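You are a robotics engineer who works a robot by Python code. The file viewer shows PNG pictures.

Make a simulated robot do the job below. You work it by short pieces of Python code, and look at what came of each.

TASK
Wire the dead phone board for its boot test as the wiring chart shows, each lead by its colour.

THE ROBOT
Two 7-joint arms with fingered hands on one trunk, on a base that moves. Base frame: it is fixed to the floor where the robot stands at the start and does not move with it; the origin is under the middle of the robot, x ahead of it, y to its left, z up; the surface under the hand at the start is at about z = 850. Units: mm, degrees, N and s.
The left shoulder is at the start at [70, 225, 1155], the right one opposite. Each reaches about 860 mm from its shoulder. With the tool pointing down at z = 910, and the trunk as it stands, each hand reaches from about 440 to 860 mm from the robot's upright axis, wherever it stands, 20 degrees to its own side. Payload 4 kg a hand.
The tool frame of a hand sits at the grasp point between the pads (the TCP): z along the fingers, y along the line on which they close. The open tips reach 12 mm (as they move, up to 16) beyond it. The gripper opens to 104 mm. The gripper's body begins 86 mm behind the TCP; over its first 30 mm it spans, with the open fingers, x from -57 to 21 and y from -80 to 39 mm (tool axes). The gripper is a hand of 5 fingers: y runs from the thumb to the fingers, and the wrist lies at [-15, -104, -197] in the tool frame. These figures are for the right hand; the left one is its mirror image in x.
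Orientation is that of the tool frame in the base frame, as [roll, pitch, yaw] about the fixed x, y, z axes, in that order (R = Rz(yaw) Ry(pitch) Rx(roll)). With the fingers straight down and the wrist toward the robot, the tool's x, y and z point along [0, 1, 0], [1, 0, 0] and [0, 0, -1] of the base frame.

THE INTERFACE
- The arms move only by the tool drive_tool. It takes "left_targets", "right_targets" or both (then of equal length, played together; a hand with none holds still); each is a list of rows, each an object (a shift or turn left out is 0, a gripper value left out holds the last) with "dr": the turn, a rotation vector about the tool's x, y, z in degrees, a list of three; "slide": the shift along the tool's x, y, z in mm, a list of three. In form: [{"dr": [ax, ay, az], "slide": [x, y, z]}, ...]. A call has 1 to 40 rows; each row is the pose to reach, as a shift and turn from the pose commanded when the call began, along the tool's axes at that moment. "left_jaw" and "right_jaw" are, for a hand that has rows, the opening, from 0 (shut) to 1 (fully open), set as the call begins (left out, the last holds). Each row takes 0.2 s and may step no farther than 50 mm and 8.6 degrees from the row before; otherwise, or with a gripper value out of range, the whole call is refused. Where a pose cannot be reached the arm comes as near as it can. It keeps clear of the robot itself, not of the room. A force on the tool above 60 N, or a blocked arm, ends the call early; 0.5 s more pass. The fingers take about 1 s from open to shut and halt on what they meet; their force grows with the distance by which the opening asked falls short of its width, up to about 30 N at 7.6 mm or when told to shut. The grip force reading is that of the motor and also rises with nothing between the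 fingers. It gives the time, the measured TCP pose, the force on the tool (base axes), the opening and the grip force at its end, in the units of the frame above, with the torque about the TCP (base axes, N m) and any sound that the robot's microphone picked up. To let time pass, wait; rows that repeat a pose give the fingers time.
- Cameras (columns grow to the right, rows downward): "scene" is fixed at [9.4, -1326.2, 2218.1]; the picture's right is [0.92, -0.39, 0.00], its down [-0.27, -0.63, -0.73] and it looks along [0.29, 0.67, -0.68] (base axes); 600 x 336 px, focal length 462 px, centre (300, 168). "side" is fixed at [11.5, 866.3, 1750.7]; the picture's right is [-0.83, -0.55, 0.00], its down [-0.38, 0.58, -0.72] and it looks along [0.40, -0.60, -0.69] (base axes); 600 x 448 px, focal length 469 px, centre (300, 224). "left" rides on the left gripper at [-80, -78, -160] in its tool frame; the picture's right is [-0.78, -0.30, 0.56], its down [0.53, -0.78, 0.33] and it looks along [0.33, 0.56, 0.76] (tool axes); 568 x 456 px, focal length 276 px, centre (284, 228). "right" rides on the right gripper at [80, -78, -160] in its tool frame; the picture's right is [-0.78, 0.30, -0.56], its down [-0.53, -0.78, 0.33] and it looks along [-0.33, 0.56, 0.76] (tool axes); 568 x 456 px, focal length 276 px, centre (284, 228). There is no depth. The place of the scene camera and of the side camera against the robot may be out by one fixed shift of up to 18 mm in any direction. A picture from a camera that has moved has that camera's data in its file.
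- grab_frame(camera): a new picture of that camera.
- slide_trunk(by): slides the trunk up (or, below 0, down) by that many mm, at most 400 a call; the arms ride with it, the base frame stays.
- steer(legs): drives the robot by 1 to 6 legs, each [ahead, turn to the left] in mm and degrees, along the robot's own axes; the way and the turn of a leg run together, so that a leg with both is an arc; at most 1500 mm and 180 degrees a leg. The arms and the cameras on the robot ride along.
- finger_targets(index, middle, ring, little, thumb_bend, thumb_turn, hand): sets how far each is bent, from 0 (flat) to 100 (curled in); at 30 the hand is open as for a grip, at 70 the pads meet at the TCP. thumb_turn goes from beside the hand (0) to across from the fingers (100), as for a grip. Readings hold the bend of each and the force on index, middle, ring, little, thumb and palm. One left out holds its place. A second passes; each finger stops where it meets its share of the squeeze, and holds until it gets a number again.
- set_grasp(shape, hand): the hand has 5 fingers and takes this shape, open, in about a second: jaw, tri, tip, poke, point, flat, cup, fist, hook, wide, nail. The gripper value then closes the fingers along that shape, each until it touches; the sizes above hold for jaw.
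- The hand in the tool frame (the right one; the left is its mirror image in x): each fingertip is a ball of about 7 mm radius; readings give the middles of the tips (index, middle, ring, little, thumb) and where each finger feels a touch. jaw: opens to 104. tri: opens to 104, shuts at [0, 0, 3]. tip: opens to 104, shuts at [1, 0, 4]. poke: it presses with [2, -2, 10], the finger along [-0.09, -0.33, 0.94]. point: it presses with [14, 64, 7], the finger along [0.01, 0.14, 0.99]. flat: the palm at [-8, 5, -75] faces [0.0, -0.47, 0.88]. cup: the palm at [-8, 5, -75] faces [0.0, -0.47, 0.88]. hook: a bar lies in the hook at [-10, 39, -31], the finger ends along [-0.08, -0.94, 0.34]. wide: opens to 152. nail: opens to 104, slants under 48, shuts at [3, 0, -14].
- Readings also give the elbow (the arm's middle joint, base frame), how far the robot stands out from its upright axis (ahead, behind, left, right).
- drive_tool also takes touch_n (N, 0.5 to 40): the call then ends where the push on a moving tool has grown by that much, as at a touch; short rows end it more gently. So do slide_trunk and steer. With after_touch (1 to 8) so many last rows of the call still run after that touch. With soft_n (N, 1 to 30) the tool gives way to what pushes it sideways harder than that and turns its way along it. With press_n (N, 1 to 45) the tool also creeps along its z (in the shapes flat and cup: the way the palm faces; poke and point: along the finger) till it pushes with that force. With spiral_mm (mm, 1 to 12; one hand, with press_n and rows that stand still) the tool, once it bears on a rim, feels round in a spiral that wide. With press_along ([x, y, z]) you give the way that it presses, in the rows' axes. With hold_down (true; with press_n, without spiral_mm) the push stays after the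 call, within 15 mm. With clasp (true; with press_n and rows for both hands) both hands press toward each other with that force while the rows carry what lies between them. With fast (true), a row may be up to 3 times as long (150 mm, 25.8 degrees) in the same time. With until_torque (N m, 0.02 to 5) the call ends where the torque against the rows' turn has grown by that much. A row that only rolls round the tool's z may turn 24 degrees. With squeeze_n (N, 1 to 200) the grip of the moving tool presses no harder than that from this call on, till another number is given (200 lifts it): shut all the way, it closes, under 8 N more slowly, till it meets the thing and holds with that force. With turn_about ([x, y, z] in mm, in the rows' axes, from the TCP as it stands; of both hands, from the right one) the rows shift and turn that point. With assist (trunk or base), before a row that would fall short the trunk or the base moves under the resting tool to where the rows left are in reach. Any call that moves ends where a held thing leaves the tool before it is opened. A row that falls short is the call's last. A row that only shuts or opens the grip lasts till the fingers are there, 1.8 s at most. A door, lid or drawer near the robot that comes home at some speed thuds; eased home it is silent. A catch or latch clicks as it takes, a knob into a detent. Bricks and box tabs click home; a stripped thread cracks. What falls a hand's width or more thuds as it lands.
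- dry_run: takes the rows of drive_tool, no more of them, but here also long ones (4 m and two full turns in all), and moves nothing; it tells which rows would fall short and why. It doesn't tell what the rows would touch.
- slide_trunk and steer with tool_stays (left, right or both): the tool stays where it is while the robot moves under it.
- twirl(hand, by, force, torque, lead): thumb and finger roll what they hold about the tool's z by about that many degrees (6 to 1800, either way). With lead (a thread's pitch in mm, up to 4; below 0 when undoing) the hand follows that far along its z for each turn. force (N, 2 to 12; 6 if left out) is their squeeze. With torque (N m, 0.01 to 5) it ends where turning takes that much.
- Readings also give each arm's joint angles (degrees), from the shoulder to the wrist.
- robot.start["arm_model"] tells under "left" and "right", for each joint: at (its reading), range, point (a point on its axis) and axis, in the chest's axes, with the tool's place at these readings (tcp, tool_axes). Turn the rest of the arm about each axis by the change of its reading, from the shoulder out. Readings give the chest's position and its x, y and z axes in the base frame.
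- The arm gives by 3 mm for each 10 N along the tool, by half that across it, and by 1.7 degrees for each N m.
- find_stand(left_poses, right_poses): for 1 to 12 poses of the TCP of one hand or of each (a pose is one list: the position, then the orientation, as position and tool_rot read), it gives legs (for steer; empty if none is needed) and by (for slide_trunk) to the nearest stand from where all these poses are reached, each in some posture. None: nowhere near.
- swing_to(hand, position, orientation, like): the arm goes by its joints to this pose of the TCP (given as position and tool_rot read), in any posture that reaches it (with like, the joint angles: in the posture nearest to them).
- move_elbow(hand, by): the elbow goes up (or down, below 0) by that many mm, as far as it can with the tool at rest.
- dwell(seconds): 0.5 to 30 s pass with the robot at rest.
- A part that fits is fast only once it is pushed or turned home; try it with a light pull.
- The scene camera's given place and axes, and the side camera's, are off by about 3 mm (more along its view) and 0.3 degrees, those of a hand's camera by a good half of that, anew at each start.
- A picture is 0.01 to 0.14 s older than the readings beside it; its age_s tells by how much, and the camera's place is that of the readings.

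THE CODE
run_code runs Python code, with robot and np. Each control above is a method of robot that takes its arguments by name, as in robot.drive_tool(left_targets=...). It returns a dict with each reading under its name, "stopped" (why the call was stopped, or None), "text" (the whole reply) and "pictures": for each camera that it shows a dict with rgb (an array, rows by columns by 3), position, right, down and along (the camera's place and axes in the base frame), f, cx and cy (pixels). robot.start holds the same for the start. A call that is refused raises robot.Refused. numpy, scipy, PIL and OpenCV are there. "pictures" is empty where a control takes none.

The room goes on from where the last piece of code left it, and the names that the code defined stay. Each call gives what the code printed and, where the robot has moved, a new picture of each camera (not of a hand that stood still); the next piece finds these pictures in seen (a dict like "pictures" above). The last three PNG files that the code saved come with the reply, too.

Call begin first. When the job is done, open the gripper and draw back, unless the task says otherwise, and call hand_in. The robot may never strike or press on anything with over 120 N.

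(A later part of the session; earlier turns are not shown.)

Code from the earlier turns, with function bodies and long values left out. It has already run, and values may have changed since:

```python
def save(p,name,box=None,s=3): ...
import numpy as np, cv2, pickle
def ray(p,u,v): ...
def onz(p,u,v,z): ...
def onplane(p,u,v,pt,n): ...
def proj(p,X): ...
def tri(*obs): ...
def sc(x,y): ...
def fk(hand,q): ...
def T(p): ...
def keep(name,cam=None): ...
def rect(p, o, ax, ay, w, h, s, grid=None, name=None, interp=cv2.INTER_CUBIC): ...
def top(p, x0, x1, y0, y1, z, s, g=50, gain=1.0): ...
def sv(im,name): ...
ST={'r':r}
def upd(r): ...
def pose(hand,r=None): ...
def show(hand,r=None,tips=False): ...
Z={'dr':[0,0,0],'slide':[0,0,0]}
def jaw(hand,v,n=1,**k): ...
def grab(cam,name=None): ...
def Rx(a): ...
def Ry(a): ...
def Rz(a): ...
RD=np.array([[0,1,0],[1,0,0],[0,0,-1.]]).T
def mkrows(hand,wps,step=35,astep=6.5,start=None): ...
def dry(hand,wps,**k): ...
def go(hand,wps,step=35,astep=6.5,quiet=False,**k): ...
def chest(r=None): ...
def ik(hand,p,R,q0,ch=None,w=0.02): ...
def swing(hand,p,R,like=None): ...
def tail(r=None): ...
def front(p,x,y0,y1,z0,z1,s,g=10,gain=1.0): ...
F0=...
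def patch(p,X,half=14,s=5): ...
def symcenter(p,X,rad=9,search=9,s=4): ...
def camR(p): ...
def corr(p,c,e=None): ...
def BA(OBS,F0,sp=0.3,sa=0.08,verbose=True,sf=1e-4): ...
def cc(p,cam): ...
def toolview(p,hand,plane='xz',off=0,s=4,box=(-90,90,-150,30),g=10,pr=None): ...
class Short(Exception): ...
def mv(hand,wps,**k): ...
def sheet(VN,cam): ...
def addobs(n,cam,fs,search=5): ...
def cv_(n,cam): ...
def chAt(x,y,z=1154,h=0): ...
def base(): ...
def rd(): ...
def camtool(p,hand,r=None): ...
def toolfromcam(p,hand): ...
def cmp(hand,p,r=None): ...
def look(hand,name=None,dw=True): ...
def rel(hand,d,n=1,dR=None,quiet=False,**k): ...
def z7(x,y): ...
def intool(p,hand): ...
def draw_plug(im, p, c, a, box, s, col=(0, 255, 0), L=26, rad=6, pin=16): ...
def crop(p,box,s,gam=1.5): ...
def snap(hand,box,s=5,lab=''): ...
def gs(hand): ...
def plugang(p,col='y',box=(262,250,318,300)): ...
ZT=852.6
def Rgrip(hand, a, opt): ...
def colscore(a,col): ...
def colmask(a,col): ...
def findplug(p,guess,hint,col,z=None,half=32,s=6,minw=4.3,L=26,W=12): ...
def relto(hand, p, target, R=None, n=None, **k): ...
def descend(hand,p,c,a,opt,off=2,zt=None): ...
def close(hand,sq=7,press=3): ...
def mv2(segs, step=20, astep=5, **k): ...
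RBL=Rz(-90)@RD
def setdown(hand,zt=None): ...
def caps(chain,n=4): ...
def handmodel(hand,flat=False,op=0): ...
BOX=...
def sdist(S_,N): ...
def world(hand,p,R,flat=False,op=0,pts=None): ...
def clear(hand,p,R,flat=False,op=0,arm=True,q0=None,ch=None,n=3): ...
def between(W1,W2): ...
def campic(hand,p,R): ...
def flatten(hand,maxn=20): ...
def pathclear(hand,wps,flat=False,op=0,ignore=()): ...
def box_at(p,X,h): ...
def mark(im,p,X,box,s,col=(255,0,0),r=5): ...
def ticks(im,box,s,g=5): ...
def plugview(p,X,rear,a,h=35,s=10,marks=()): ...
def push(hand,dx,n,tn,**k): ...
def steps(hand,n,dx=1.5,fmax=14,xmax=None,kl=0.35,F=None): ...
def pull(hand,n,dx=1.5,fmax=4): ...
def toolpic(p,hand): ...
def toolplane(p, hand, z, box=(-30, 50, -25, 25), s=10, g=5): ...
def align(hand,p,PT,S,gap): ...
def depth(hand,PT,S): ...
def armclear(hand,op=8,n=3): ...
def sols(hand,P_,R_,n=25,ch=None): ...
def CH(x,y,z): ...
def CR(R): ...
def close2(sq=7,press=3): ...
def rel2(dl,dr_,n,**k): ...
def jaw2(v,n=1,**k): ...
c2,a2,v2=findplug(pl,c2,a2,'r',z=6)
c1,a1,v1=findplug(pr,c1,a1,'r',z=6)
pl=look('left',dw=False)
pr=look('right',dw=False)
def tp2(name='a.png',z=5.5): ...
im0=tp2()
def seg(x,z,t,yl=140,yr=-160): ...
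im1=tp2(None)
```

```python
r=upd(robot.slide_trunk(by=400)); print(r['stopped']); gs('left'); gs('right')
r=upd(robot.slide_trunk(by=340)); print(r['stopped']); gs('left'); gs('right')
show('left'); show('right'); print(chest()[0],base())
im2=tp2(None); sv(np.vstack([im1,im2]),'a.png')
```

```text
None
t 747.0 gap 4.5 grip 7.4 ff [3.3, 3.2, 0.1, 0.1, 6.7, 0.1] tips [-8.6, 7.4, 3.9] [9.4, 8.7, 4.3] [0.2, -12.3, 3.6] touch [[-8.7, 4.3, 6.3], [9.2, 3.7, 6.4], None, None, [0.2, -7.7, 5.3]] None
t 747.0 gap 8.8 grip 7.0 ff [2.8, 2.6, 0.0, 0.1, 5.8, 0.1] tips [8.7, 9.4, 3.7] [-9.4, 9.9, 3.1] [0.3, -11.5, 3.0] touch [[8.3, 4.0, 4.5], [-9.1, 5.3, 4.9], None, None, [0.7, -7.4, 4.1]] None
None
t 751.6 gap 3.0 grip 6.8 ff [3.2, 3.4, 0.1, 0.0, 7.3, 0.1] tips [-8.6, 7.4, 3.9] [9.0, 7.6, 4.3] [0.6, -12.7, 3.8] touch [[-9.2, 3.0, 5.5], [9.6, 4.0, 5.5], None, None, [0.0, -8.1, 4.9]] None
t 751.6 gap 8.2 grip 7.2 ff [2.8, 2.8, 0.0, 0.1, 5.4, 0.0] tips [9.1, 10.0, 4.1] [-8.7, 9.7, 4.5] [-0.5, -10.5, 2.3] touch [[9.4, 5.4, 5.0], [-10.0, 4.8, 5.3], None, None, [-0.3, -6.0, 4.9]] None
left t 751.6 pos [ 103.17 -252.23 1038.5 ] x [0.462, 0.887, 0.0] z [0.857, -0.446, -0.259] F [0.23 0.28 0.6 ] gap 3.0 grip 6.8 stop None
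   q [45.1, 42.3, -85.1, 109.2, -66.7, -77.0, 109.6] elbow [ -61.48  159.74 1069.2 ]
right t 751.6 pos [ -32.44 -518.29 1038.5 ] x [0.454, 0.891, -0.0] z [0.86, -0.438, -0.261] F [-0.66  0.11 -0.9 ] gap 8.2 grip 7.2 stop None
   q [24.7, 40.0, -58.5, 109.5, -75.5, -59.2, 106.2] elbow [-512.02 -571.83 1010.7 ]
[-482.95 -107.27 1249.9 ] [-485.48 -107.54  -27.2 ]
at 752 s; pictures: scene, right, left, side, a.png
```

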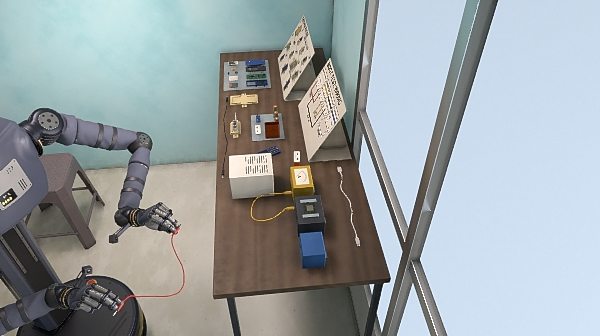

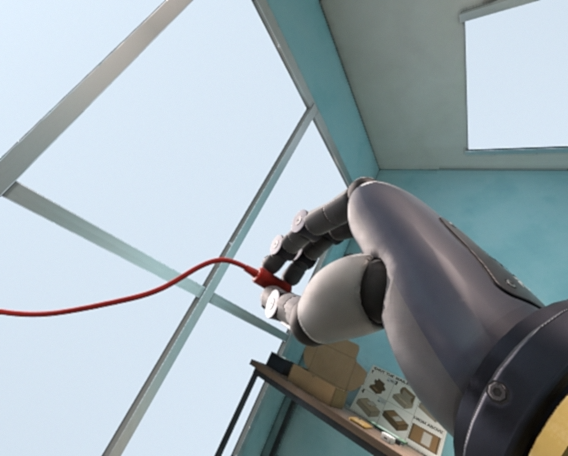

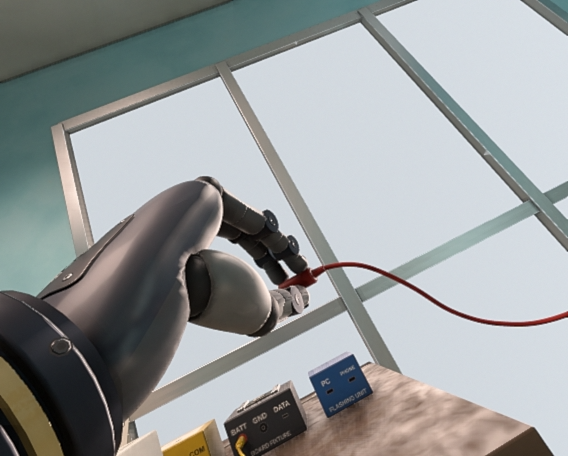

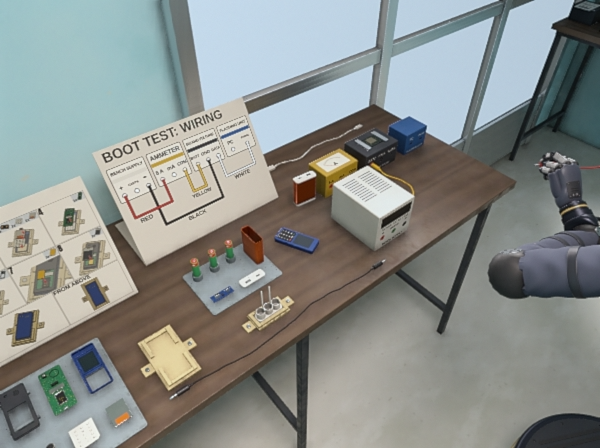

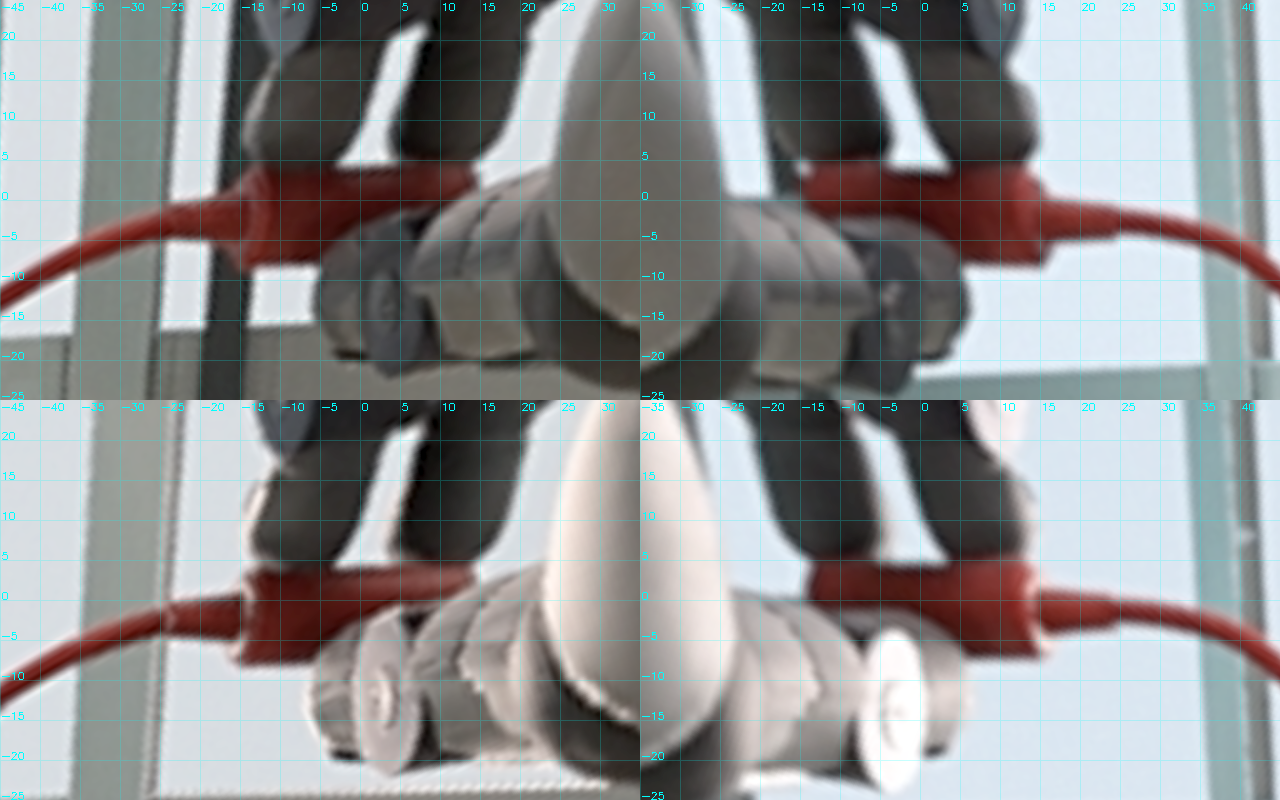

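```python
R5=Rx(-26)@RBL; PT5=np.array([29.7,-2.2,5.5]); A5=np.array(F0['A5']); print(A5)
P5=A5-R5@PT5; print('tcp tip at panel',P5)
BOX['phone']=([378,243,850],[498,335,868])
for (bx,by,cz) in [(-190,240,1250),(-160,240,1250),(-160,200,1200)]:
    ch=chAt(bx,by,cz,0); print('stand',bx,by,cz)
    q=ST['r']['right_joint angles']
    for P_,R_ in [((400,80,1040),RD),((300,285,1080),Rz(-30)@RD),((300,285,866),Rz(-30)@RD)]:
        s,q,e,W=clear('right',np.array(P_,float),R_,q0=q,ch=ch,op=8); print(' R',P_,q,e,s[:2])
    q=ST['r']['left_joint angles']
    for P_,R_,fl in [((420,400,1100),Rz(-30)@RD,False),((530,290,1150),RBL,False),((510,280,1040),Rx(-26)@RBL,False),((470,240,930),R5,True),(P5+[-3,0,0],R5,True),(P5+[10.5,0,0],R5,True)]:
        s,q,e,W=clear('left',np.array(P_,float),R_,flat=fl,q0=q,ch=ch); print(' L',np.round(P_),q,e,s[:3])
```

```text
[516.92  99.18 889.13]
tcp tip at panel [487.22  99.61 895.03]
stand -190 240 1250
 R (400, 80, 1040) [55.0, 33.0, -46.0, 106.0, 36.0, -94.0, 47.0] 0.1 [(50.0, 'index', 'supply'), (134.2, 'middle', 'ammeter')]
 R (300, 285, 1080) [93.0, 4.0, -88.0, 99.0, 61.0, -112.0, 118.0] 0.0 [(135.7, 'middle', 'supply'), (181.8, 'thumb', 'jig')]
 R (300, 285, 866) [74.0, 1.0, -106.0, 89.0, 43.0, -95.0, 125.0] 0.0 [(2.4, 'index', 'table'), (31.6, 'thumb', 'apron')]
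 L [ 420  400 1100] [67.0, 38.0, -48.0, 96.0, 62.0, -82.0, 15.0] 0.0 [(154.0, 'middle', 'case'), (174.3, 'middle', 'cells'), (180.7, 'thumb', 'jig')]
 L [ 530  290 1150] [96.0, -3.0, -57.0, 7.0, 95.0, -90.0, -77.0] 28.0 [(172.6, 'little', 'chart5'), (177.1, 'little', 'chart6'), (179.1, 'middle', 'chart4')]
 L [ 510  280 1040] [80.0, 2.0, -42.0, 7.0, 105.0, -85.0, -93.0] 7.1 [(108.2, 'middle', 'bank'), (128.6, 'index', 'supply'), (130.0, 'thumb', 'case')]
 L [470 240 930] [71.0, -2.0, -42.0, 5.0, 105.0, -78.0, -101.0] 4.5 [(37.8, 'little', 'bank'), (46.6, 'thumb', 'phone'), (52.4, 'ring', 'supply')]
 L [484. 100. 895.] [67.0, -13.0, -50.0, 7.0, 110.0, -62.0, -97.0] 35.4 [(5.7, 'ring', 'ammeter'), (15.5, 'palm2', 'bank'), (18.2, 'thumb', 'supply')]
 L [498. 100. 895.] [68.0, -13.0, -50.0, 7.0, 110.0, -61.0, -97.0] 45.5 [(1.6, 'middle', 'ammeter'), (9.8, 'wrist', 'bank'), (27.0, 'thumb', 'table')]
stand -160 240 1250
 R (400, 80, 1040) [55.0, 36.0, -47.0, 113.0, 37.0, -96.0, 51.0] 0.0 [(50.0, 'index', 'supply'), (134.2, 'middle', 'ammeter')]
 R (300, 285, 1080) [95.0, 3.0, -90.0, 104.0, 66.0, -112.0, 125.0] 0.0 [(135.7, 'middle', 'supply'), (181.8, 'thumb', 'jig')]
 R (300, 285, 866) [76.0, 0.0, -110.0, 94.0, 46.0, -96.0, 132.0] 0.0 [(2.4, 'index', 'table'), (31.6, 'thumb', 'apron')]
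 L [ 420  400 1100] [65.0, 40.0, -46.0, 103.0, 62.0, -84.0, 19.0] 0.0 [(154.0, 'middle', 'case'), (174.3, 'middle', 'cells'), (180.7, 'thumb', 'jig')]
 L [ 530  290 1150] [96.0, -4.0, -47.0, 8.0, 85.0, -93.0, -76.0] 4.3 [(172.6, 'little', 'chart5'), (177.1, 'little', 'chart6'), (179.1, 'middle', 'chart4')]
 L [ 510  280 1040] [68.0, 10.0, -34.0, 37.0, 97.0, -84.0, -78.0] 0.0 [(108.2, 'middle', 'bank'), (128.6, 'index', 'supply'), (130.0, 'thumb', 'case')]
 L [470 240 930] [54.0, 9.0, -36.0, 45.0, 95.0, -75.0, -81.0] 0.0 [(37.8, 'little', 'bank'), (46.6, 'thumb', 'phone'), (52.4, 'ring', 'supply')]
 L [484. 100. 895.] [67.0, -14.0, -52.0, 7.0, 112.0, -63.0, -98.0] 13.1 [(5.7, 'ring', 'ammeter'), (15.5, 'palm2', 'bank'), (18.2, 'thumb', 'supply')]
 L [498. 100. 895.] [67.0, -14.0, -52.0, 7.0, 112.0, -62.0, -98.0] 23.1 [(1.6, 'middle', 'ammeter'), (9.8, 'wrist', 'bank'), (27.0, 'thumb', 'table')]
stand -160 200 1200
 R (400, 80, 1040) [59.0, 26.0, -43.0, 111.0, 35.0, -107.0, 49.0] 0.0 [(50.0, 'index', 'supply'), (134.2, 'middle', 'ammeter')]
 R (300, 285, 1080) [103.0, -3.0, -88.0, 95.0, 72.0, -112.0, 123.0] 0.0 [(135.7, 'middle', 'supply'), (181.8, 'thumb', 'jig')]
 R (300, 285, 866) [83.0, -6.0, -108.0, 92.0, 55.0, -98.0, 132.0] 0.0 [(2.4, 'index', 'table'), (31.6, 'thumb', 'apron')]
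 L [ 420  400 1100] [70.0, 44.0, -44.0, 101.0, 69.0, -88.0, 15.0] 0.0 [(154.0, 'middle', 'case'), (174.3, 'middle', 'cells'), (180.7, 'thumb', 'jig')]
 L [ 530  290 1150] [101.0, 0.0, -51.0, 7.0, 90.0, -98.0, -76.0] 9.4 [(172.6, 'little', 'chart5'), (177.1, 'little', 'chart6'), (179.1, 'middle', 'chart4')]
 L [ 510  280 1040] [72.0, 15.0, -37.0, 39.0, 103.0, -87.0, -74.0] 0.0 [(108.2, 'middle', 'bank'), (128.6, 'index', 'supply'), (130.0, 'thumb', 'case')]
 L [470 240 930] [57.0, 16.0, -39.0, 52.0, 101.0, -77.0, -75.0] 0.0 [(37.8, 'little', 'bank'), (46.6, 'thumb', 'phone'), (52.4, 'ring', 'supply')]
 L [484. 100. 895.] [64.0, -5.0, -42.0, 27.0, 98.0, -68.0, -84.0] 0.0 [(5.7, 'ring', 'ammeter'), (15.5, 'palm2', 'bank'), (18.2, 'thumb', 'supply')]
 L [498. 100. 895.] [71.0, -11.0, -41.0, 7.0, 101.0, -70.0, -95.0] 2.3 [(1.6, 'middle', 'ammeter'), (9.8, 'wrist', 'bank'), (27.0, 'thumb', 'table')]
at 752 s; pictures: none, as the robot has not moved
```

```python
Rl1=Rz(-50)@Ry(-35)@RD
for (bx,by,cz) in [(-220,260,1270)]:
    ch=chAt(bx,by,cz,0); print('stand',bx,by,cz)
    q=ST['r']['right_joint angles']
    for P_,R_ in [((370,100,1060),Ry(-75)@RD),((320,200,1040),Rz(-15)@Ry(-40)@RD),((300,280,960),Rz(-25)@Ry(-15)@RD),((300,280,866),Rz(-25)@RD)]:
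        s,q,e,W=clear('right',np.array(P_,float),R_,q0=q,ch=ch,op=8); print(' R',P_,q,e,s[:2])
    q=ST['r']['left_joint angles']
    for P_,R_,fl in [((370,400,1060),Ry(-75)@RD,False),((460,400,1120),Rz(-30)@Ry(-55)@RD,False),((480,360,1080),Rl1,False)]:
        s,q,e,W=clear('left',np.array(P_,float),R_,flat=fl,q0=q,ch=ch); print(' L',np.round(P_),q,e,s[:3])
for (bx,by,cz) in [(-70,260,1270),(-70,260,1200),(-40,260,1200)]:
    ch=chAt(bx,by,cz,0); print('stand',bx,by,cz); q=[60,35,-60,80,60,-70,0]
    for P_,R_,fl in [((480,360,1080),Rl1,False),((470,240,930),R5,True),(P5+[-3,0,0],R5,True),(P5+[10.5,0,0],R5,True)]:
        s,q,e,W=clear('left',np.array(P_,float),R_,flat=fl,q0=q,ch=ch); print(' L',np.round(P_),q,e,s[:3])
```

```text
stand -220 260 1270
 R (370, 100, 1060) [25.0, 40.0, -58.0, 110.0, -76.0, -60.0, 106.0] 0.0 [(38.7, 'wrist', 'supply'), (121.0, 'wrist', 'table')]
 R (320, 200, 1040) [29.0, 13.0, -58.0, 118.0, -41.0, -94.0, 62.0] 0.0 [(53.1, 'thumb', 'supply'), (164.6, 'thumb', 'table')]
 R (300, 280, 960) [28.0, -7.0, -53.0, 98.0, -33.0, -105.0, 64.0] 0.0 [(72.9, 'little', 'supply'), (92.1, 'thumb', 'table')]
 R (300, 280, 866) [25.0, -7.0, -45.0, 87.0, -22.0, -96.0, 66.0] 0.0 [(2.4, 'index', 'table'), (31.5, 'thumb', 'apron')]
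 L [ 370  400 1060] [45.0, 42.0, -85.0, 109.0, -66.0, -77.0, 110.0] 0.0 [(78.3, 'wrist', 'jig'), (120.0, 'thumb', 'case'), (121.0, 'wrist', 'table')]
 L [ 460  400 1120] [70.0, 53.0, -85.0, 99.0, -44.0, -20.0, 122.0] 0.0 [(165.5, 'thumb', 'case'), (166.8, 'wrist', 'jig'), (181.0, 'thumb', 'cells')]
 L [ 480  360 1080] [81.0, 42.0, -91.0, 78.0, -43.0, 16.0, 125.0] 0.0 [(131.0, 'thumb', 'case'), (155.6, 'thumb', 'cells'), (187.3, 'middle', 'chart2')]
stand -70 260 1270
 L [ 480  360 1080] [40.0, 52.0, -44.0, 115.0, 68.0, -32.0, -3.0] 0.0 [(131.0, 'thumb', 'case'), (155.6, 'thumb', 'cells'), (174.1, 'fore', 'jig')]
 L [470 240 930] [42.0, 20.0, -46.0, 75.0, 97.0, -63.0, -67.0] 0.0 [(37.8, 'little', 'bank'), (46.6, 'thumb', 'phone'), (52.4, 'ring', 'supply')]
 L [484. 100. 895.] [47.0, -1.0, -51.0, 52.0, 92.0, -55.0, -73.0] 0.0 [(5.7, 'ring', 'ammeter'), (15.5, 'palm2', 'bank'), (18.2, 'thumb', 'supply')]
 L [498. 100. 895.] [49.0, -3.0, -49.0, 47.0, 94.0, -56.0, -76.0] 0.0 [(1.6, 'middle', 'ammeter'), (9.8, 'wrist', 'bank'), (27.0, 'thumb', 'table')]
stand -70 260 1200
 L [ 480  360 1080] [47.0, 51.0, -39.0, 118.0, 71.0, -42.0, 2.0] 0.0 [(131.0, 'thumb', 'case'), (144.6, 'fore', 'jig'), (155.6, 'thumb', 'cells')]
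 L [470 240 930] [47.0, 22.0, -44.0, 82.0, 96.0, -66.0, -57.0] 0.0 [(16.7, 'fore', 'jig'), (37.8, 'little', 'bank'), (46.6, 'thumb', 'phone')]
 L [484. 100. 895.] [51.0, 2.0, -51.0, 63.0, 89.0, -57.0, -60.0] 0.0 [(5.7, 'ring', 'ammeter'), (11.1, 'fore', 'jig'), (15.5, 'palm2', 'bank')]
 L [498. 100. 895.] [52.0, 0.0, -50.0, 58.0, 91.0, -58.0, -63.0] 0.0 [(1.6, 'middle', 'ammeter'), (9.8, 'wrist', 'bank'), (18.3, 'fore', 'jig')]
stand -40 260 1200
 L [ 480  360 1080] [45.0, 55.0, -39.0, 124.0, 68.0, -41.0, 7.0] 0.0 [(131.0, 'thumb', 'case'), (149.9, 'fore', 'jig'), (155.6, 'thumb', 'cells')]
 L [470 240 930] [44.0, 25.0, -46.0, 90.0, 95.0, -63.0, -53.0] 0.0 [(14.7, 'fore', 'jig'), (37.8, 'little', 'bank'), (46.6, 'thumb', 'phone')]
 L [484. 100. 895.] [48.0, 5.0, -53.0, 72.0, 87.0, -55.0, -54.0] 0.0 [(-2.6, 'fore', 'jig'), (5.7, 'ring', 'ammeter'), (15.5, 'palm2', 'bank')]
 L [498. 100. 895.] [49.0, 4.0, -52.0, 68.0, 88.0, -56.0, -56.0] 0.0 [(1.6, 'middle', 'ammeter'), (3.0, 'fore', 'jig'), (9.8, 'wrist', 'bank')]
at 752 s; pictures: none, as the robot has not moved
```

```python
upd(robot.slide_trunk(by=20))
mv2([seg(580,1170,80)],step=30,astep=7)
def legs_to(x,y,h,back=False):
    b=base(); d=np.array([x,y])-b[:2]; be=np.degrees(np.arctan2(d[1],d[0])); L=float(np.linalg.norm(d))
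    if back: be+=180; L=-L
    w=lambda a:float((a+180)%360-180)
    return [[0,w(be-b[2])],[L,0],[0,w(h-be)]]
lg=legs_to(-220,260,0); print(lg)
r=upd(robot.steer(legs=lg)); print(r['stopped'],base(),chest()[0]); gs('left'); gs('right'); show('left'); show('right')
im3=tp2(None); sv(np.vstack([im2,im3]),'a.png')
```

```text
left t 753.9 pos [  93.41 -247.1  1172.  ] x [0.454, 0.891, -0.003] z [0.877, -0.448, -0.174] F [-0.14 -0.57  0.1 ] gap 3.0 grip 7.3 stop None
   q [51.6, 45.9, -80.0, 122.0, -60.0, -77.3, 98.7] elbow [ -43.84  169.32 1121.7 ]
right t 753.9 pos [ -44.09 -515.53 1172.7 ] x [0.456, 0.89, 0.002] z [0.877, -0.448, -0.174] F [ 0.95 -0.02 -0.5 ] gap 7.1 grip 6.8 stop None
   q [29.5, 42.6, -53.1, 122.2, -65.4, -58.9, 93.3] elbow [-502.09 -588.22 1057.2 ]
[[0, 81.35804013745076], [453.3922509056419, 0], [0, -54.1580401374508]]
None [-215.85  245.1    -3.1 ] [-212.85  247.92 1270.8 ]
t 762.9 gap 2.9 grip 4.9 ff [2.4, 2.4, 0.1, 0.0, 4.7, 0.0] tips [-8.6, 7.4, 3.9] [9.0, 7.6, 4.3] [-0.5, -11.7, 3.1] touch [[-8.8, 3.1, 7.0], [9.4, 3.2, 5.6], None, None, [1.0, -7.2, 6.2]] None
t 762.9 gap 7.1 grip 7.0 ff [2.3, 2.8, 0.0, 0.0, 5.3, 0.0] tips [9.2, 9.4, 3.8] [-8.7, 9.7, 4.5] [0.2, -12.0, 3.2] touch [[9.0, 4.3, 6.3], [-9.9, 5.5, 5.5], None, None, [-0.1, -6.3, 4.8]] None
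left t 762.9 pos [ 371.25  358.62 1170.1 ] x [0.045, 0.999, -0.003] z [0.984, -0.045, -0.172] F [-0.15  0.16  0.2 ] gap 2.9 grip 4.9 stop None
   q [51.3, 45.7, -79.8, 121.8, -60.2, -77.2, 98.7] elbow [  71.93  680.37 1119.2 ]
right t 762.9 pos [ 357.57   57.53 1173.7 ] x [0.056, 0.998, 0.002] z [0.984, -0.055, -0.17] F [-0.38 -0.12  0.  ] gap 7.1 grip 7.0 stop None
   q [30.2, 42.6, -53.8, 122.2, -65.2, -59.9, 93.0] elbow [ -27.86 -201.08 1057.7 ]
at 763 s; pictures: scene, right, left, side, a.png
```

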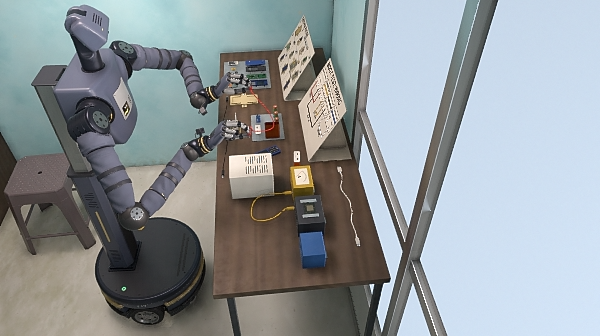

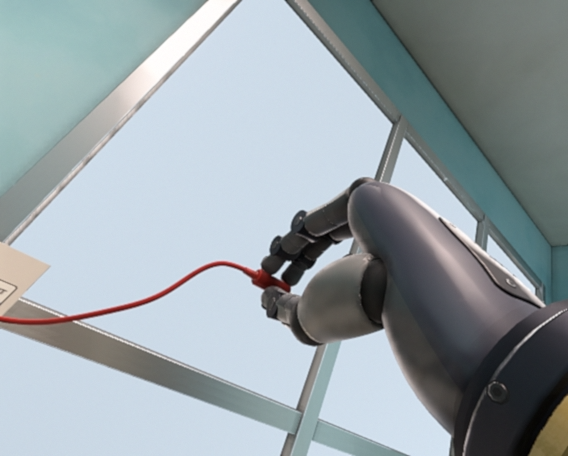

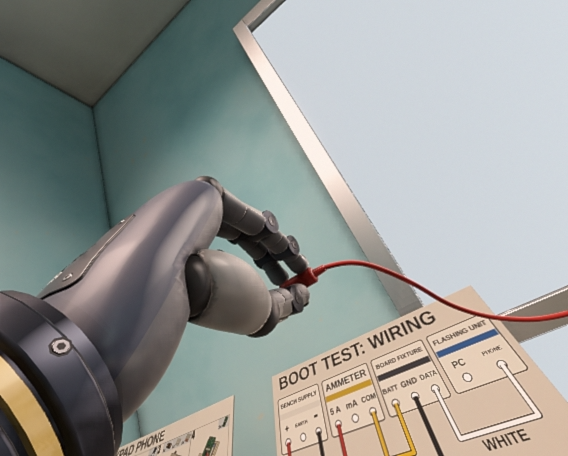

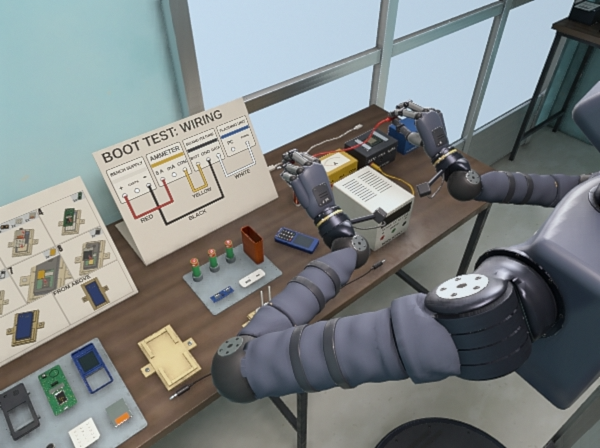

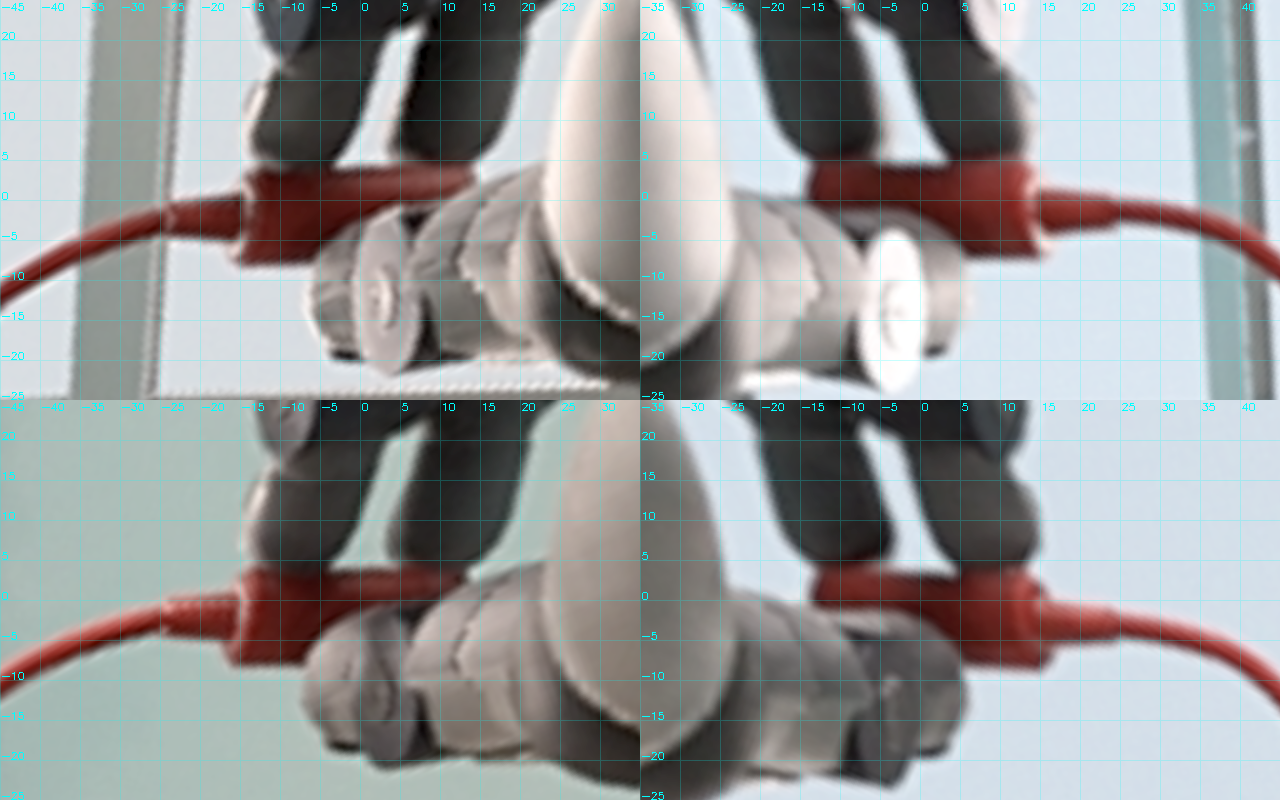

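```python
for (bx,by,cz) in [(-216,245,1270),(-170,242,1270),(-150,241,1240)]:
    ch=chAt(bx,by,cz,-3); print('stand',bx,by,cz)
    q=ST['r']['right_joint angles']
    for P_,R_ in [((320,200,1060),Rz(-15)@Ry(-40)@RD),((300,275,960),Rz(-25)@Ry(-15)@RD),((300,275,866),Rz(-25)@RD)]:
        s,q,e,W=clear('right',np.array(P_,float),R_,q0=q,ch=ch,op=8); print(' R',P_,q,e,s[:2])
    q=ST['r']['left_joint angles']
    for P_,R_ in [((500,380,1100),Rz(-30)@Ry(-50)@RD),((545,310,980),Rz(-55)@Ry(-20)@RD),((545,290,866),Rz(-60)@RD)]:
        s,q,e,W=clear('left',np.array(P_,float),R_,q0=q,ch=ch,op=8,n=4); print(' L',np.round(P_),q,e,s[:4])
```

```text
stand -216 245 1270
 R (320, 200, 1060) [32.0, 7.0, -59.0, 116.0, -41.0, -94.0, 59.0] 0.0 [(69.3, 'thumb', 'supply'), (177.4, 'fore', 'table')]
 R (300, 275, 960) [28.0, -11.0, -54.0, 94.0, -35.0, -103.0, 64.0] 0.0 [(68.3, 'little', 'supply'), (92.1, 'thumb', 'table')]
 R (300, 275, 866) [25.0, -11.0, -47.0, 84.0, -24.0, -94.0, 65.0] 0.0 [(2.4, 'index', 'table'), (31.5, 'thumb', 'apron')]
 L [ 500  380 1100] [71.0, 52.0, -85.0, 93.0, -35.0, -16.0, 114.0] 0.0 [(140.3, 'thumb', 'case'), (157.8, 'thumb', 'cells'), (166.0, 'wrist', 'jig'), (180.7, 'middle', 'chart3')]
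 L [545 310 980] [79.0, 22.0, -96.0, 41.0, -38.0, 34.0, 115.0] 0.0 [(68.8, 'thumb', 'case'), (77.6, 'middle', 'chart1'), (82.8, 'middle', 'chart2'), (85.9, 'index', 'bank')]
 L [545 290 866] [72.0, -1.0, -100.0, 7.0, -47.0, 48.0, 113.0] 30.5 [(2.4, 'index', 'table'), (19.8, 'little', 'chart0'), (25.5, 'thumb', 'phone'), (29.3, 'little', 'chart1')]
stand -170 242 1270
 R (320, 200, 1060) [27.0, 6.0, -62.0, 122.0, -47.0, -98.0, 56.0] 0.0 [(69.3, 'thumb', 'supply'), (151.4, 'fore', 'table')]
 R (300, 275, 960) [22.0, -11.0, -57.0, 101.0, -41.0, -106.0, 62.0] 0.0 [(68.3, 'little', 'supply'), (92.1, 'thumb', 'table')]
 R (300, 275, 866) [18.0, -11.0, -49.0, 92.0, -29.0, -98.0, 64.0] 0.0 [(2.4, 'index', 'table'), (31.5, 'thumb', 'apron')]
 L [ 500  380 1100] [70.0, 58.0, -85.0, 104.0, -32.0, -21.0, 110.0] 0.0 [(140.3, 'thumb', 'case'), (157.8, 'thumb', 'cells'), (166.0, 'wrist', 'jig'), (180.7, 'middle', 'chart3')]
 L [545 310 980] [83.0, 31.0, -105.0, 62.0, -37.0, 23.0, 121.0] 0.0 [(68.8, 'thumb', 'case'), (77.6, 'middle', 'chart1'), (82.8, 'middle', 'chart2'), (85.9, 'index', 'bank')]
 L [545 290 866] [75.0, 7.0, -111.0, 25.0, -40.0, 43.0, 119.0] 0.0 [(2.4, 'index', 'table'), (19.8, 'little', 'chart0'), (25.5, 'thumb', 'phone'), (29.3, 'little', 'chart1')]
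stand -150 241 1240
 R (320, 200, 1060) [28.0, 4.0, -63.0, 127.0, -48.0, -104.0, 50.0] 0.0 [(69.3, 'thumb', 'supply'), (113.5, 'fore', 'table')]
 R (300, 275, 960) [22.0, -13.0, -58.0, 106.0, -43.0, -112.0, 58.0] 0.0 [(68.3, 'little', 'supply'), (92.1, 'thumb', 'table')]
 R (300, 275, 866) [16.0, -12.0, -49.0, 98.0, -31.0, -103.0, 61.0] 0.0 [(2.4, 'index', 'table'), (31.5, 'thumb', 'apron')]
 L [ 500  380 1100] [75.0, 61.0, -88.0, 110.0, -23.0, -23.0, 104.0] 0.0 [(140.3, 'thumb', 'case'), (157.8, 'thumb', 'cells'), (166.0, 'wrist', 'jig'), (180.7, 'middle', 'chart3')]
 L [545 310 980] [58.0, 31.0, -53.0, 72.0, 85.0, -46.0, -32.0] 0.1 [(68.8, 'thumb', 'case'), (77.6, 'middle', 'chart1'), (82.8, 'middle', 'chart2'), (85.9, 'index', 'bank')]
 L [545 290 866] [63.0, 15.0, -62.0, 46.0, 81.0, -55.0, -40.0] 0.0 [(2.4, 'index', 'table'), (19.8, 'little', 'chart0'), (25.5, 'thumb', 'phone'), (29.3, 'little', 'chart1')]
at 763 s; pictures: none, as the robot has not moved
```

```python
mv2([(((500,370,1150),Rz(-30)@Ry(-65)@RD),((330,190,1100),Rz(-12)@Ry(-50)@RD)),
     (((520,330,1080),Rz(-45)@Ry(-55)@RD),((300,272,975),Rz(-25)@Ry(-20)@RD)),
     (((520,310,1040),Rz(-50)@Ry(-45)@RD),((300,275,890),Rz(-25)@RD))],step=25,astep=6)
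gs('left'); gs('right'); print(armclear('left'),armclear('right'))
```

```text
left t 765.7 pos [ 488.34  368.39 1152.9 ] x [0.469, 0.883, 0.01] z [0.81, -0.426, -0.402] F [-0.11 -0.98 -0.1 ] gap 0.0 grip 5.1 stop stopped in row 8 (left hand): the held thing left the tool; the commanded pose is now the measured one
   q [47.1, 46.6, -53.9, 97.3, -56.8, -16.9, 116.3] elbow [  66.9   686.76 1117.1 ]
right t 765.7 pos [ 329.17  178.98 1104.3 ] x [0.198, 0.98, -0.0] z [0.775, -0.156, -0.613] F [-0.67 -0.21  0.5 ] gap 5.3 grip 6.6 stop stopped in row 8 (left hand): the held thing left the tool; the commanded pose is now the measured one
   q [31.7, 13.5, -59.5, 120.6, -46.8, -86.0, 59.5] elbow [  17.94  -52.54 1000.2 ]
t 765.7 gap 0.0 grip 5.1 ff [0.0, 0.1, 0.1, 0.0, 0.1, 0.1] tips [-8.8, 3.5, 4.0] [8.4, 3.9, 4.0] [-0.3, -6.8, 2.8] touch None stopped in row 8 (left hand): the held thing left the tool; the commanded pose is now the measured one
t 765.7 gap 5.3 grip 6.6 ff [0.1, 0.0, 0.0, 0.0, 0.0, 0.1] tips [7.4, 5.7, 3.7] [-8.2, 6.5, 2.2] [1.7, -4.1, 0.4] touch None stopped in row 8 (left hand): the held thing left the tool; the commanded pose is now the measured one
[(153.3, 'fore', 'jig'), (186.0, 'thumb', 'case'), (204.3, 'thumb', 'cells')] [(101.2, 'thumb', 'supply'), (182.6, 'fore', 'table'), (221.7, 'fore', 'apron')]
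at 766 s; pictures: scene, right, left, side
```

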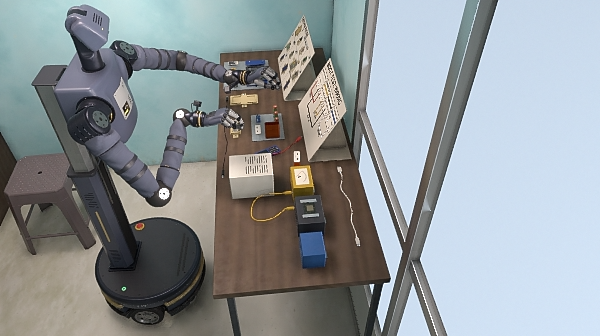

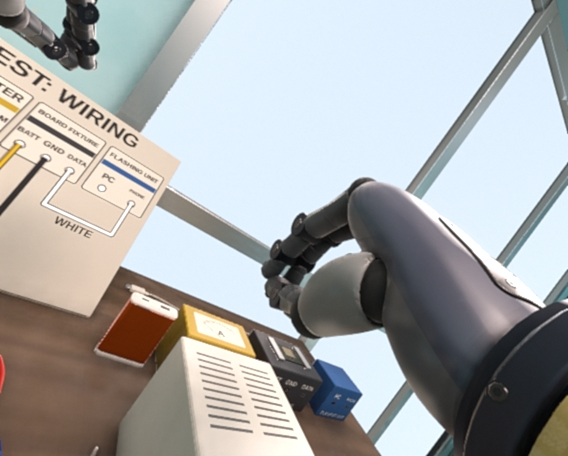

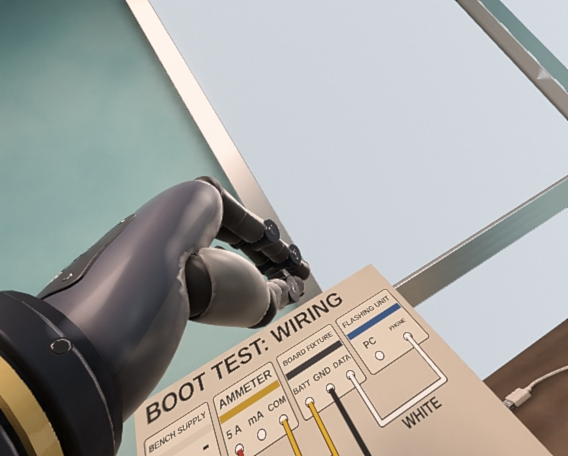

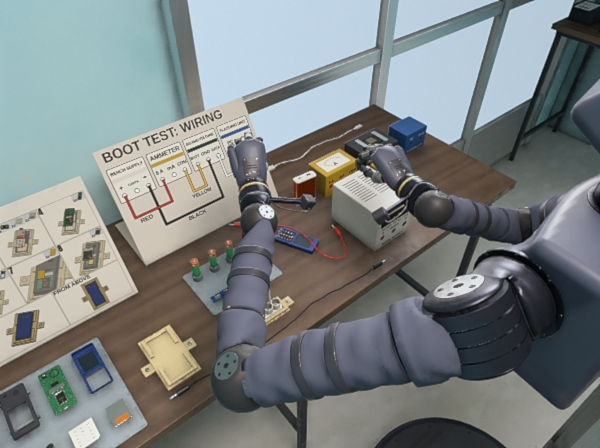

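```python
tail()
jaw2(0.27,squeeze_n=7)
mv2([(((420,470,1100),Rz(-20)@Ry(-10)@RD),((290,60,1120),Ry(-15)@RD))],step=35,astep=7)
pl=look('left'); pr=look('right',dw=False)
sv(top(pl,200,660,100,560,ZT+4,2.2,50,1.2),'a.png'); sv(top(pr,200,660,100,560,ZT+4,2.2,50,1.2),'b.png')
```

```text
left joints allow a turn about the tool's z of: [270.0, -190.0]
right joints allow a turn about the tool's z of: [50.0, -310.0]
heard: thud, thud, thud
stopped in row 8 (left hand): the held thing left the tool; the commanded pose is now the measured one
left t 769.7 pos [ 420.5  467.5 1100.3] x [0.344, 0.939, 0.003] z [0.166, -0.057, -0.984] F [-0.06  0.19  0.1 ] gap 27.4 grip 0.0 stop None
   q [114.1, 56.7, -121.6, 102.2, 70.5, -35.9, 41.7] elbow [  65.07  726.94 1344.7 ]
right t 769.7 pos [ 292.07   61.01 1118.9 ] x [-0.002, 1.0, 0.007] z [0.257, 0.007, -0.966] F [0.84 1.   0.5 ] gap 28.4 grip 0.1 stop None
   q [37.5, 25.8, -24.9, 132.3, 19.2, -105.2, 35.8] elbow [  35.53 -128.86 1046.  ]
at 770 s; pictures: scene, right, left, side, a.png, b.png
```

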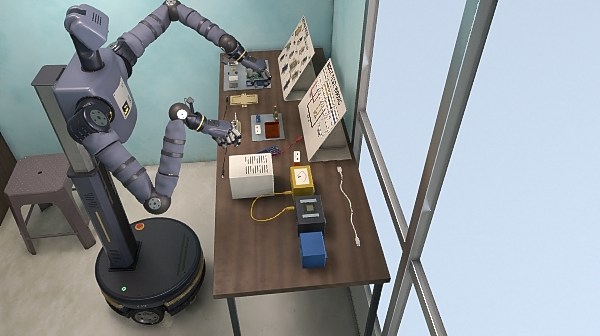

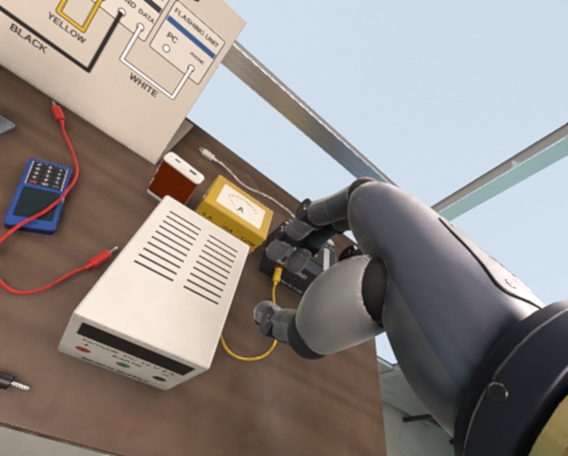

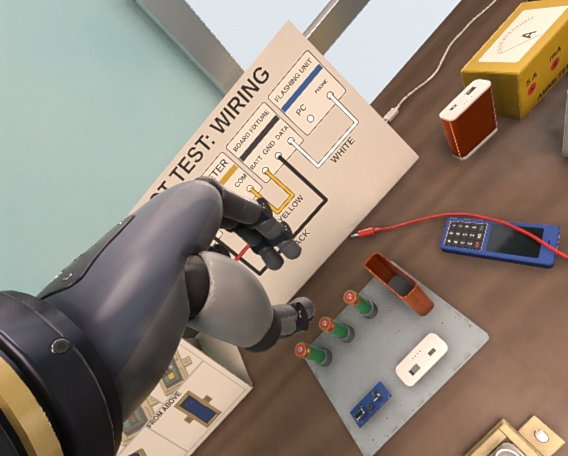

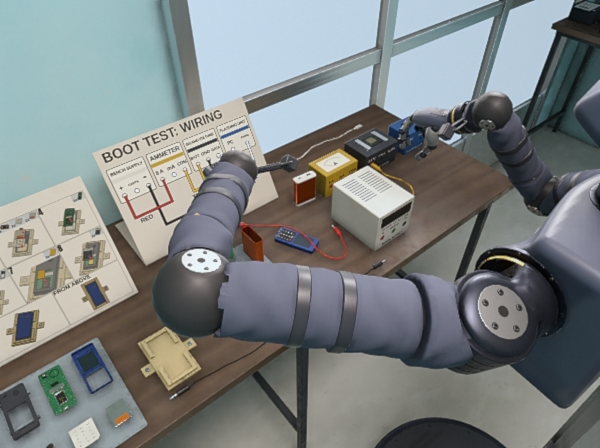

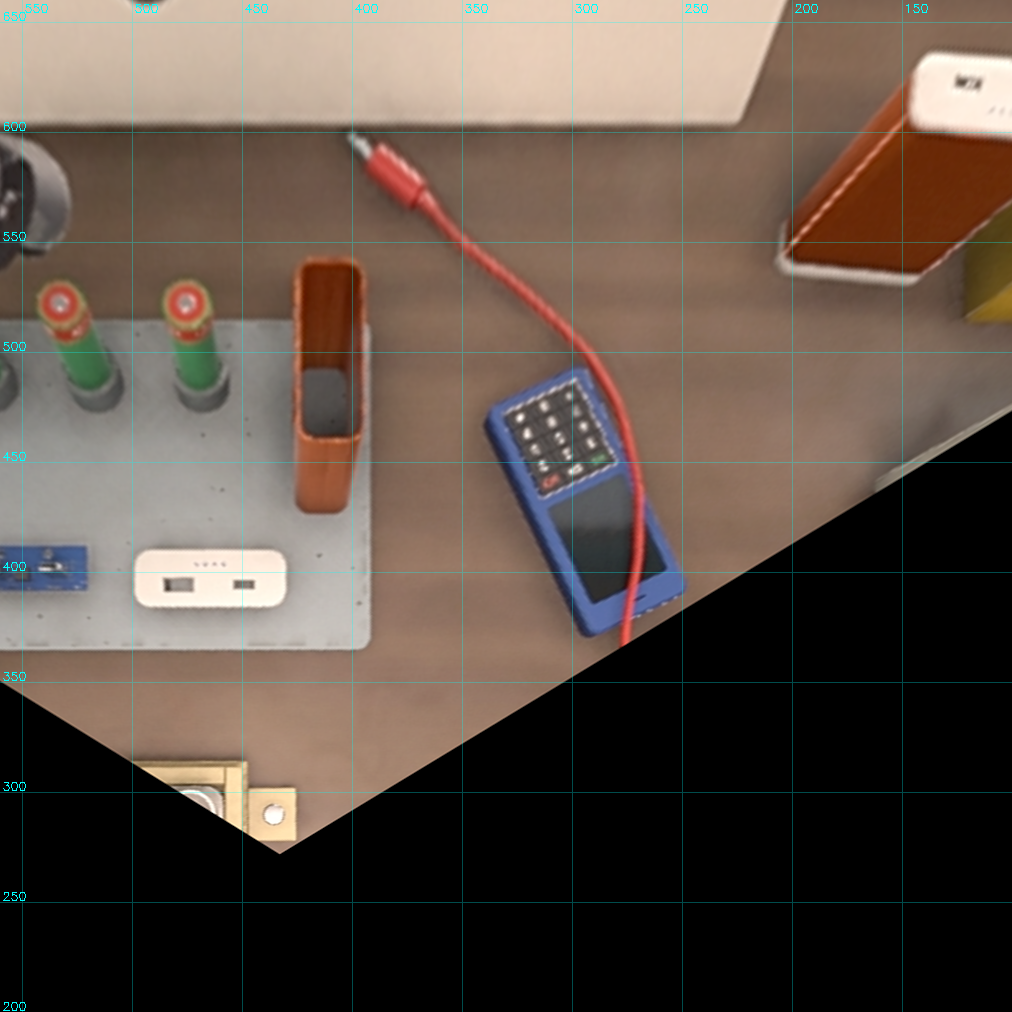

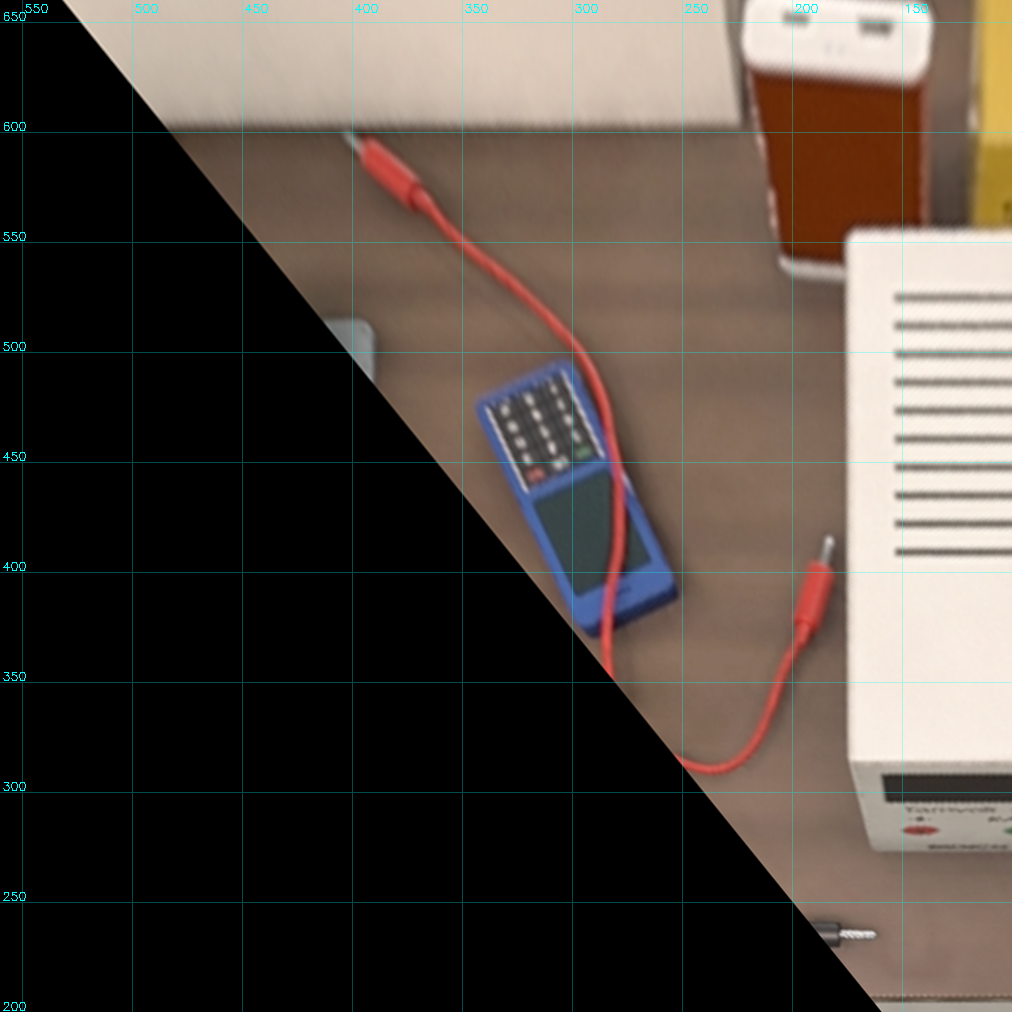

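```python
c2,a2,v2=findplug(pl,(580,380),(1,1),'r'); c1,a1,v1=findplug(pr,(388,190),(1,0),'r')
for hand,opt in (('left','B'),('right','A')):
    W,N=world(hand,np.r_[c2,ZT+12],Rgrip(hand,a2,opt),False,8); print(hand,opt,[s for s in sdist(W,N) if s[2]!='table'][:5])
for hand,opt in (('left','B'),('right','A')):
    for dy in (0,30,50,70):
        W,N=world(hand,np.r_[c1+[0,dy],ZT+12],Rgrip(hand,a1,opt),False,8); print('p1',dy,hand,opt,[s for s in sdist(W,N) if s[2]!='table'][:3])
```

```text
plug [578.13 380.02] dir 49.0 len 27.8 w 13.0
plug [387.57 190.41] dir -16.4 len 28.5 w 11.7
left B [(-12.4, 'middle', 'chart0'), (1.9, 'little', 'chart1'), (22.6, 'little', 'chart2'), (36.2, 'thumb', 'case'), (42.8, 'thumb', 'cells')]
right A [(-8.1, 'index', 'chart0'), (12.2, 'index', 'chart1'), (30.1, 'wrist', 'case'), (36.2, 'index', 'chart2'), (42.8, 'thumb', 'cells')]
p1 0 left B [(-30.5, 'middle', 'supply'), (16.2, 'thumb', 'phone'), (81.3, 'palm2', 'bank')]
p1 30 left B [(-4.6, 'thumb', 'phone'), (-0.5, 'middle', 'supply'), (85.8, 'palm2', 'bank')]
p1 50 left B [(-13.4, 'thumb', 'phone'), (19.5, 'middle', 'supply'), (83.0, 'wrist', 'case')]
p1 70 left B [(-13.4, 'thumb', 'phone'), (39.5, 'middle', 'supply'), (68.4, 'wrist', 'case')]
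p1 0 right A [(-24.8, 'middle', 'supply'), (16.2, 'thumb', 'phone'), (75.4, 'cam', 'bank')]
p1 30 right A [(-4.6, 'thumb', 'phone'), (5.2, 'middle', 'supply'), (90.5, 'cam', 'bank')]
p1 50 right A [(-13.4, 'thumb', 'phone'), (25.2, 'middle', 'supply'), (82.2, 'wrist', 'case')]
p1 70 right A [(-13.4, 'thumb', 'phone'), (45.2, 'middle', 'supply'), (69.1, 'wrist', 'case')]
at 770 s; pictures: none, as the robot has not moved
```

```python
mv('right',[((280,-60,1080),Ry(-20)@RD)])
mv('left',[((380,380,1020),Rz(-50)@RD),((335,290,940),Rz(-80)@RD)])
print(armclear('left'))
p=look('left'); pr=look('right',dw=False)
sv(top(p,240,440,170,370,ZT+8,4.5,10,1.2),'a.png'); sv(top(pr,240,440,170,370,ZT+8,4.5,10,1.2),'b.png')
```

```text
right t 772.2 pos [ 278.48  -59.79 1080.5 ] x [0.003, 1.0, -0.002] z [0.342, -0.003, -0.94] F [ 0.38 -0.2  -0.3 ] gap 28.4 grip 0.0 stop None
   q [12.7, 42.0, -2.3, 134.2, 29.1, -80.7, 27.6] elbow [ -92.2 -203.  1039.6]
   err [-1.52  0.21  0.5 ] [-0.1  0.  -0.2]
left t 774.7 pos [332.52 290.63 939.9 ] x [0.984, 0.177, -0.002] z [-0.001, -0.002, -1.0] F [ 0.38 -0.2   0.3 ] gap 27.4 grip 0.0 stop None
   q [87.0, 35.4, -109.5, 88.9, 111.1, -36.0, -37.3] elbow [ 153.49  625.65 1250.2 ]
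   err [-2.48  0.63 -0.1 ] [-0.12  0.08  0.2 ]
[(68.8, 'middle', 'phone'), (73.2, 'middle', 'supply'), (76.3, 'middle', 'table')]
at 775 s; pictures: scene, right, left, side, a.png, b.png
```

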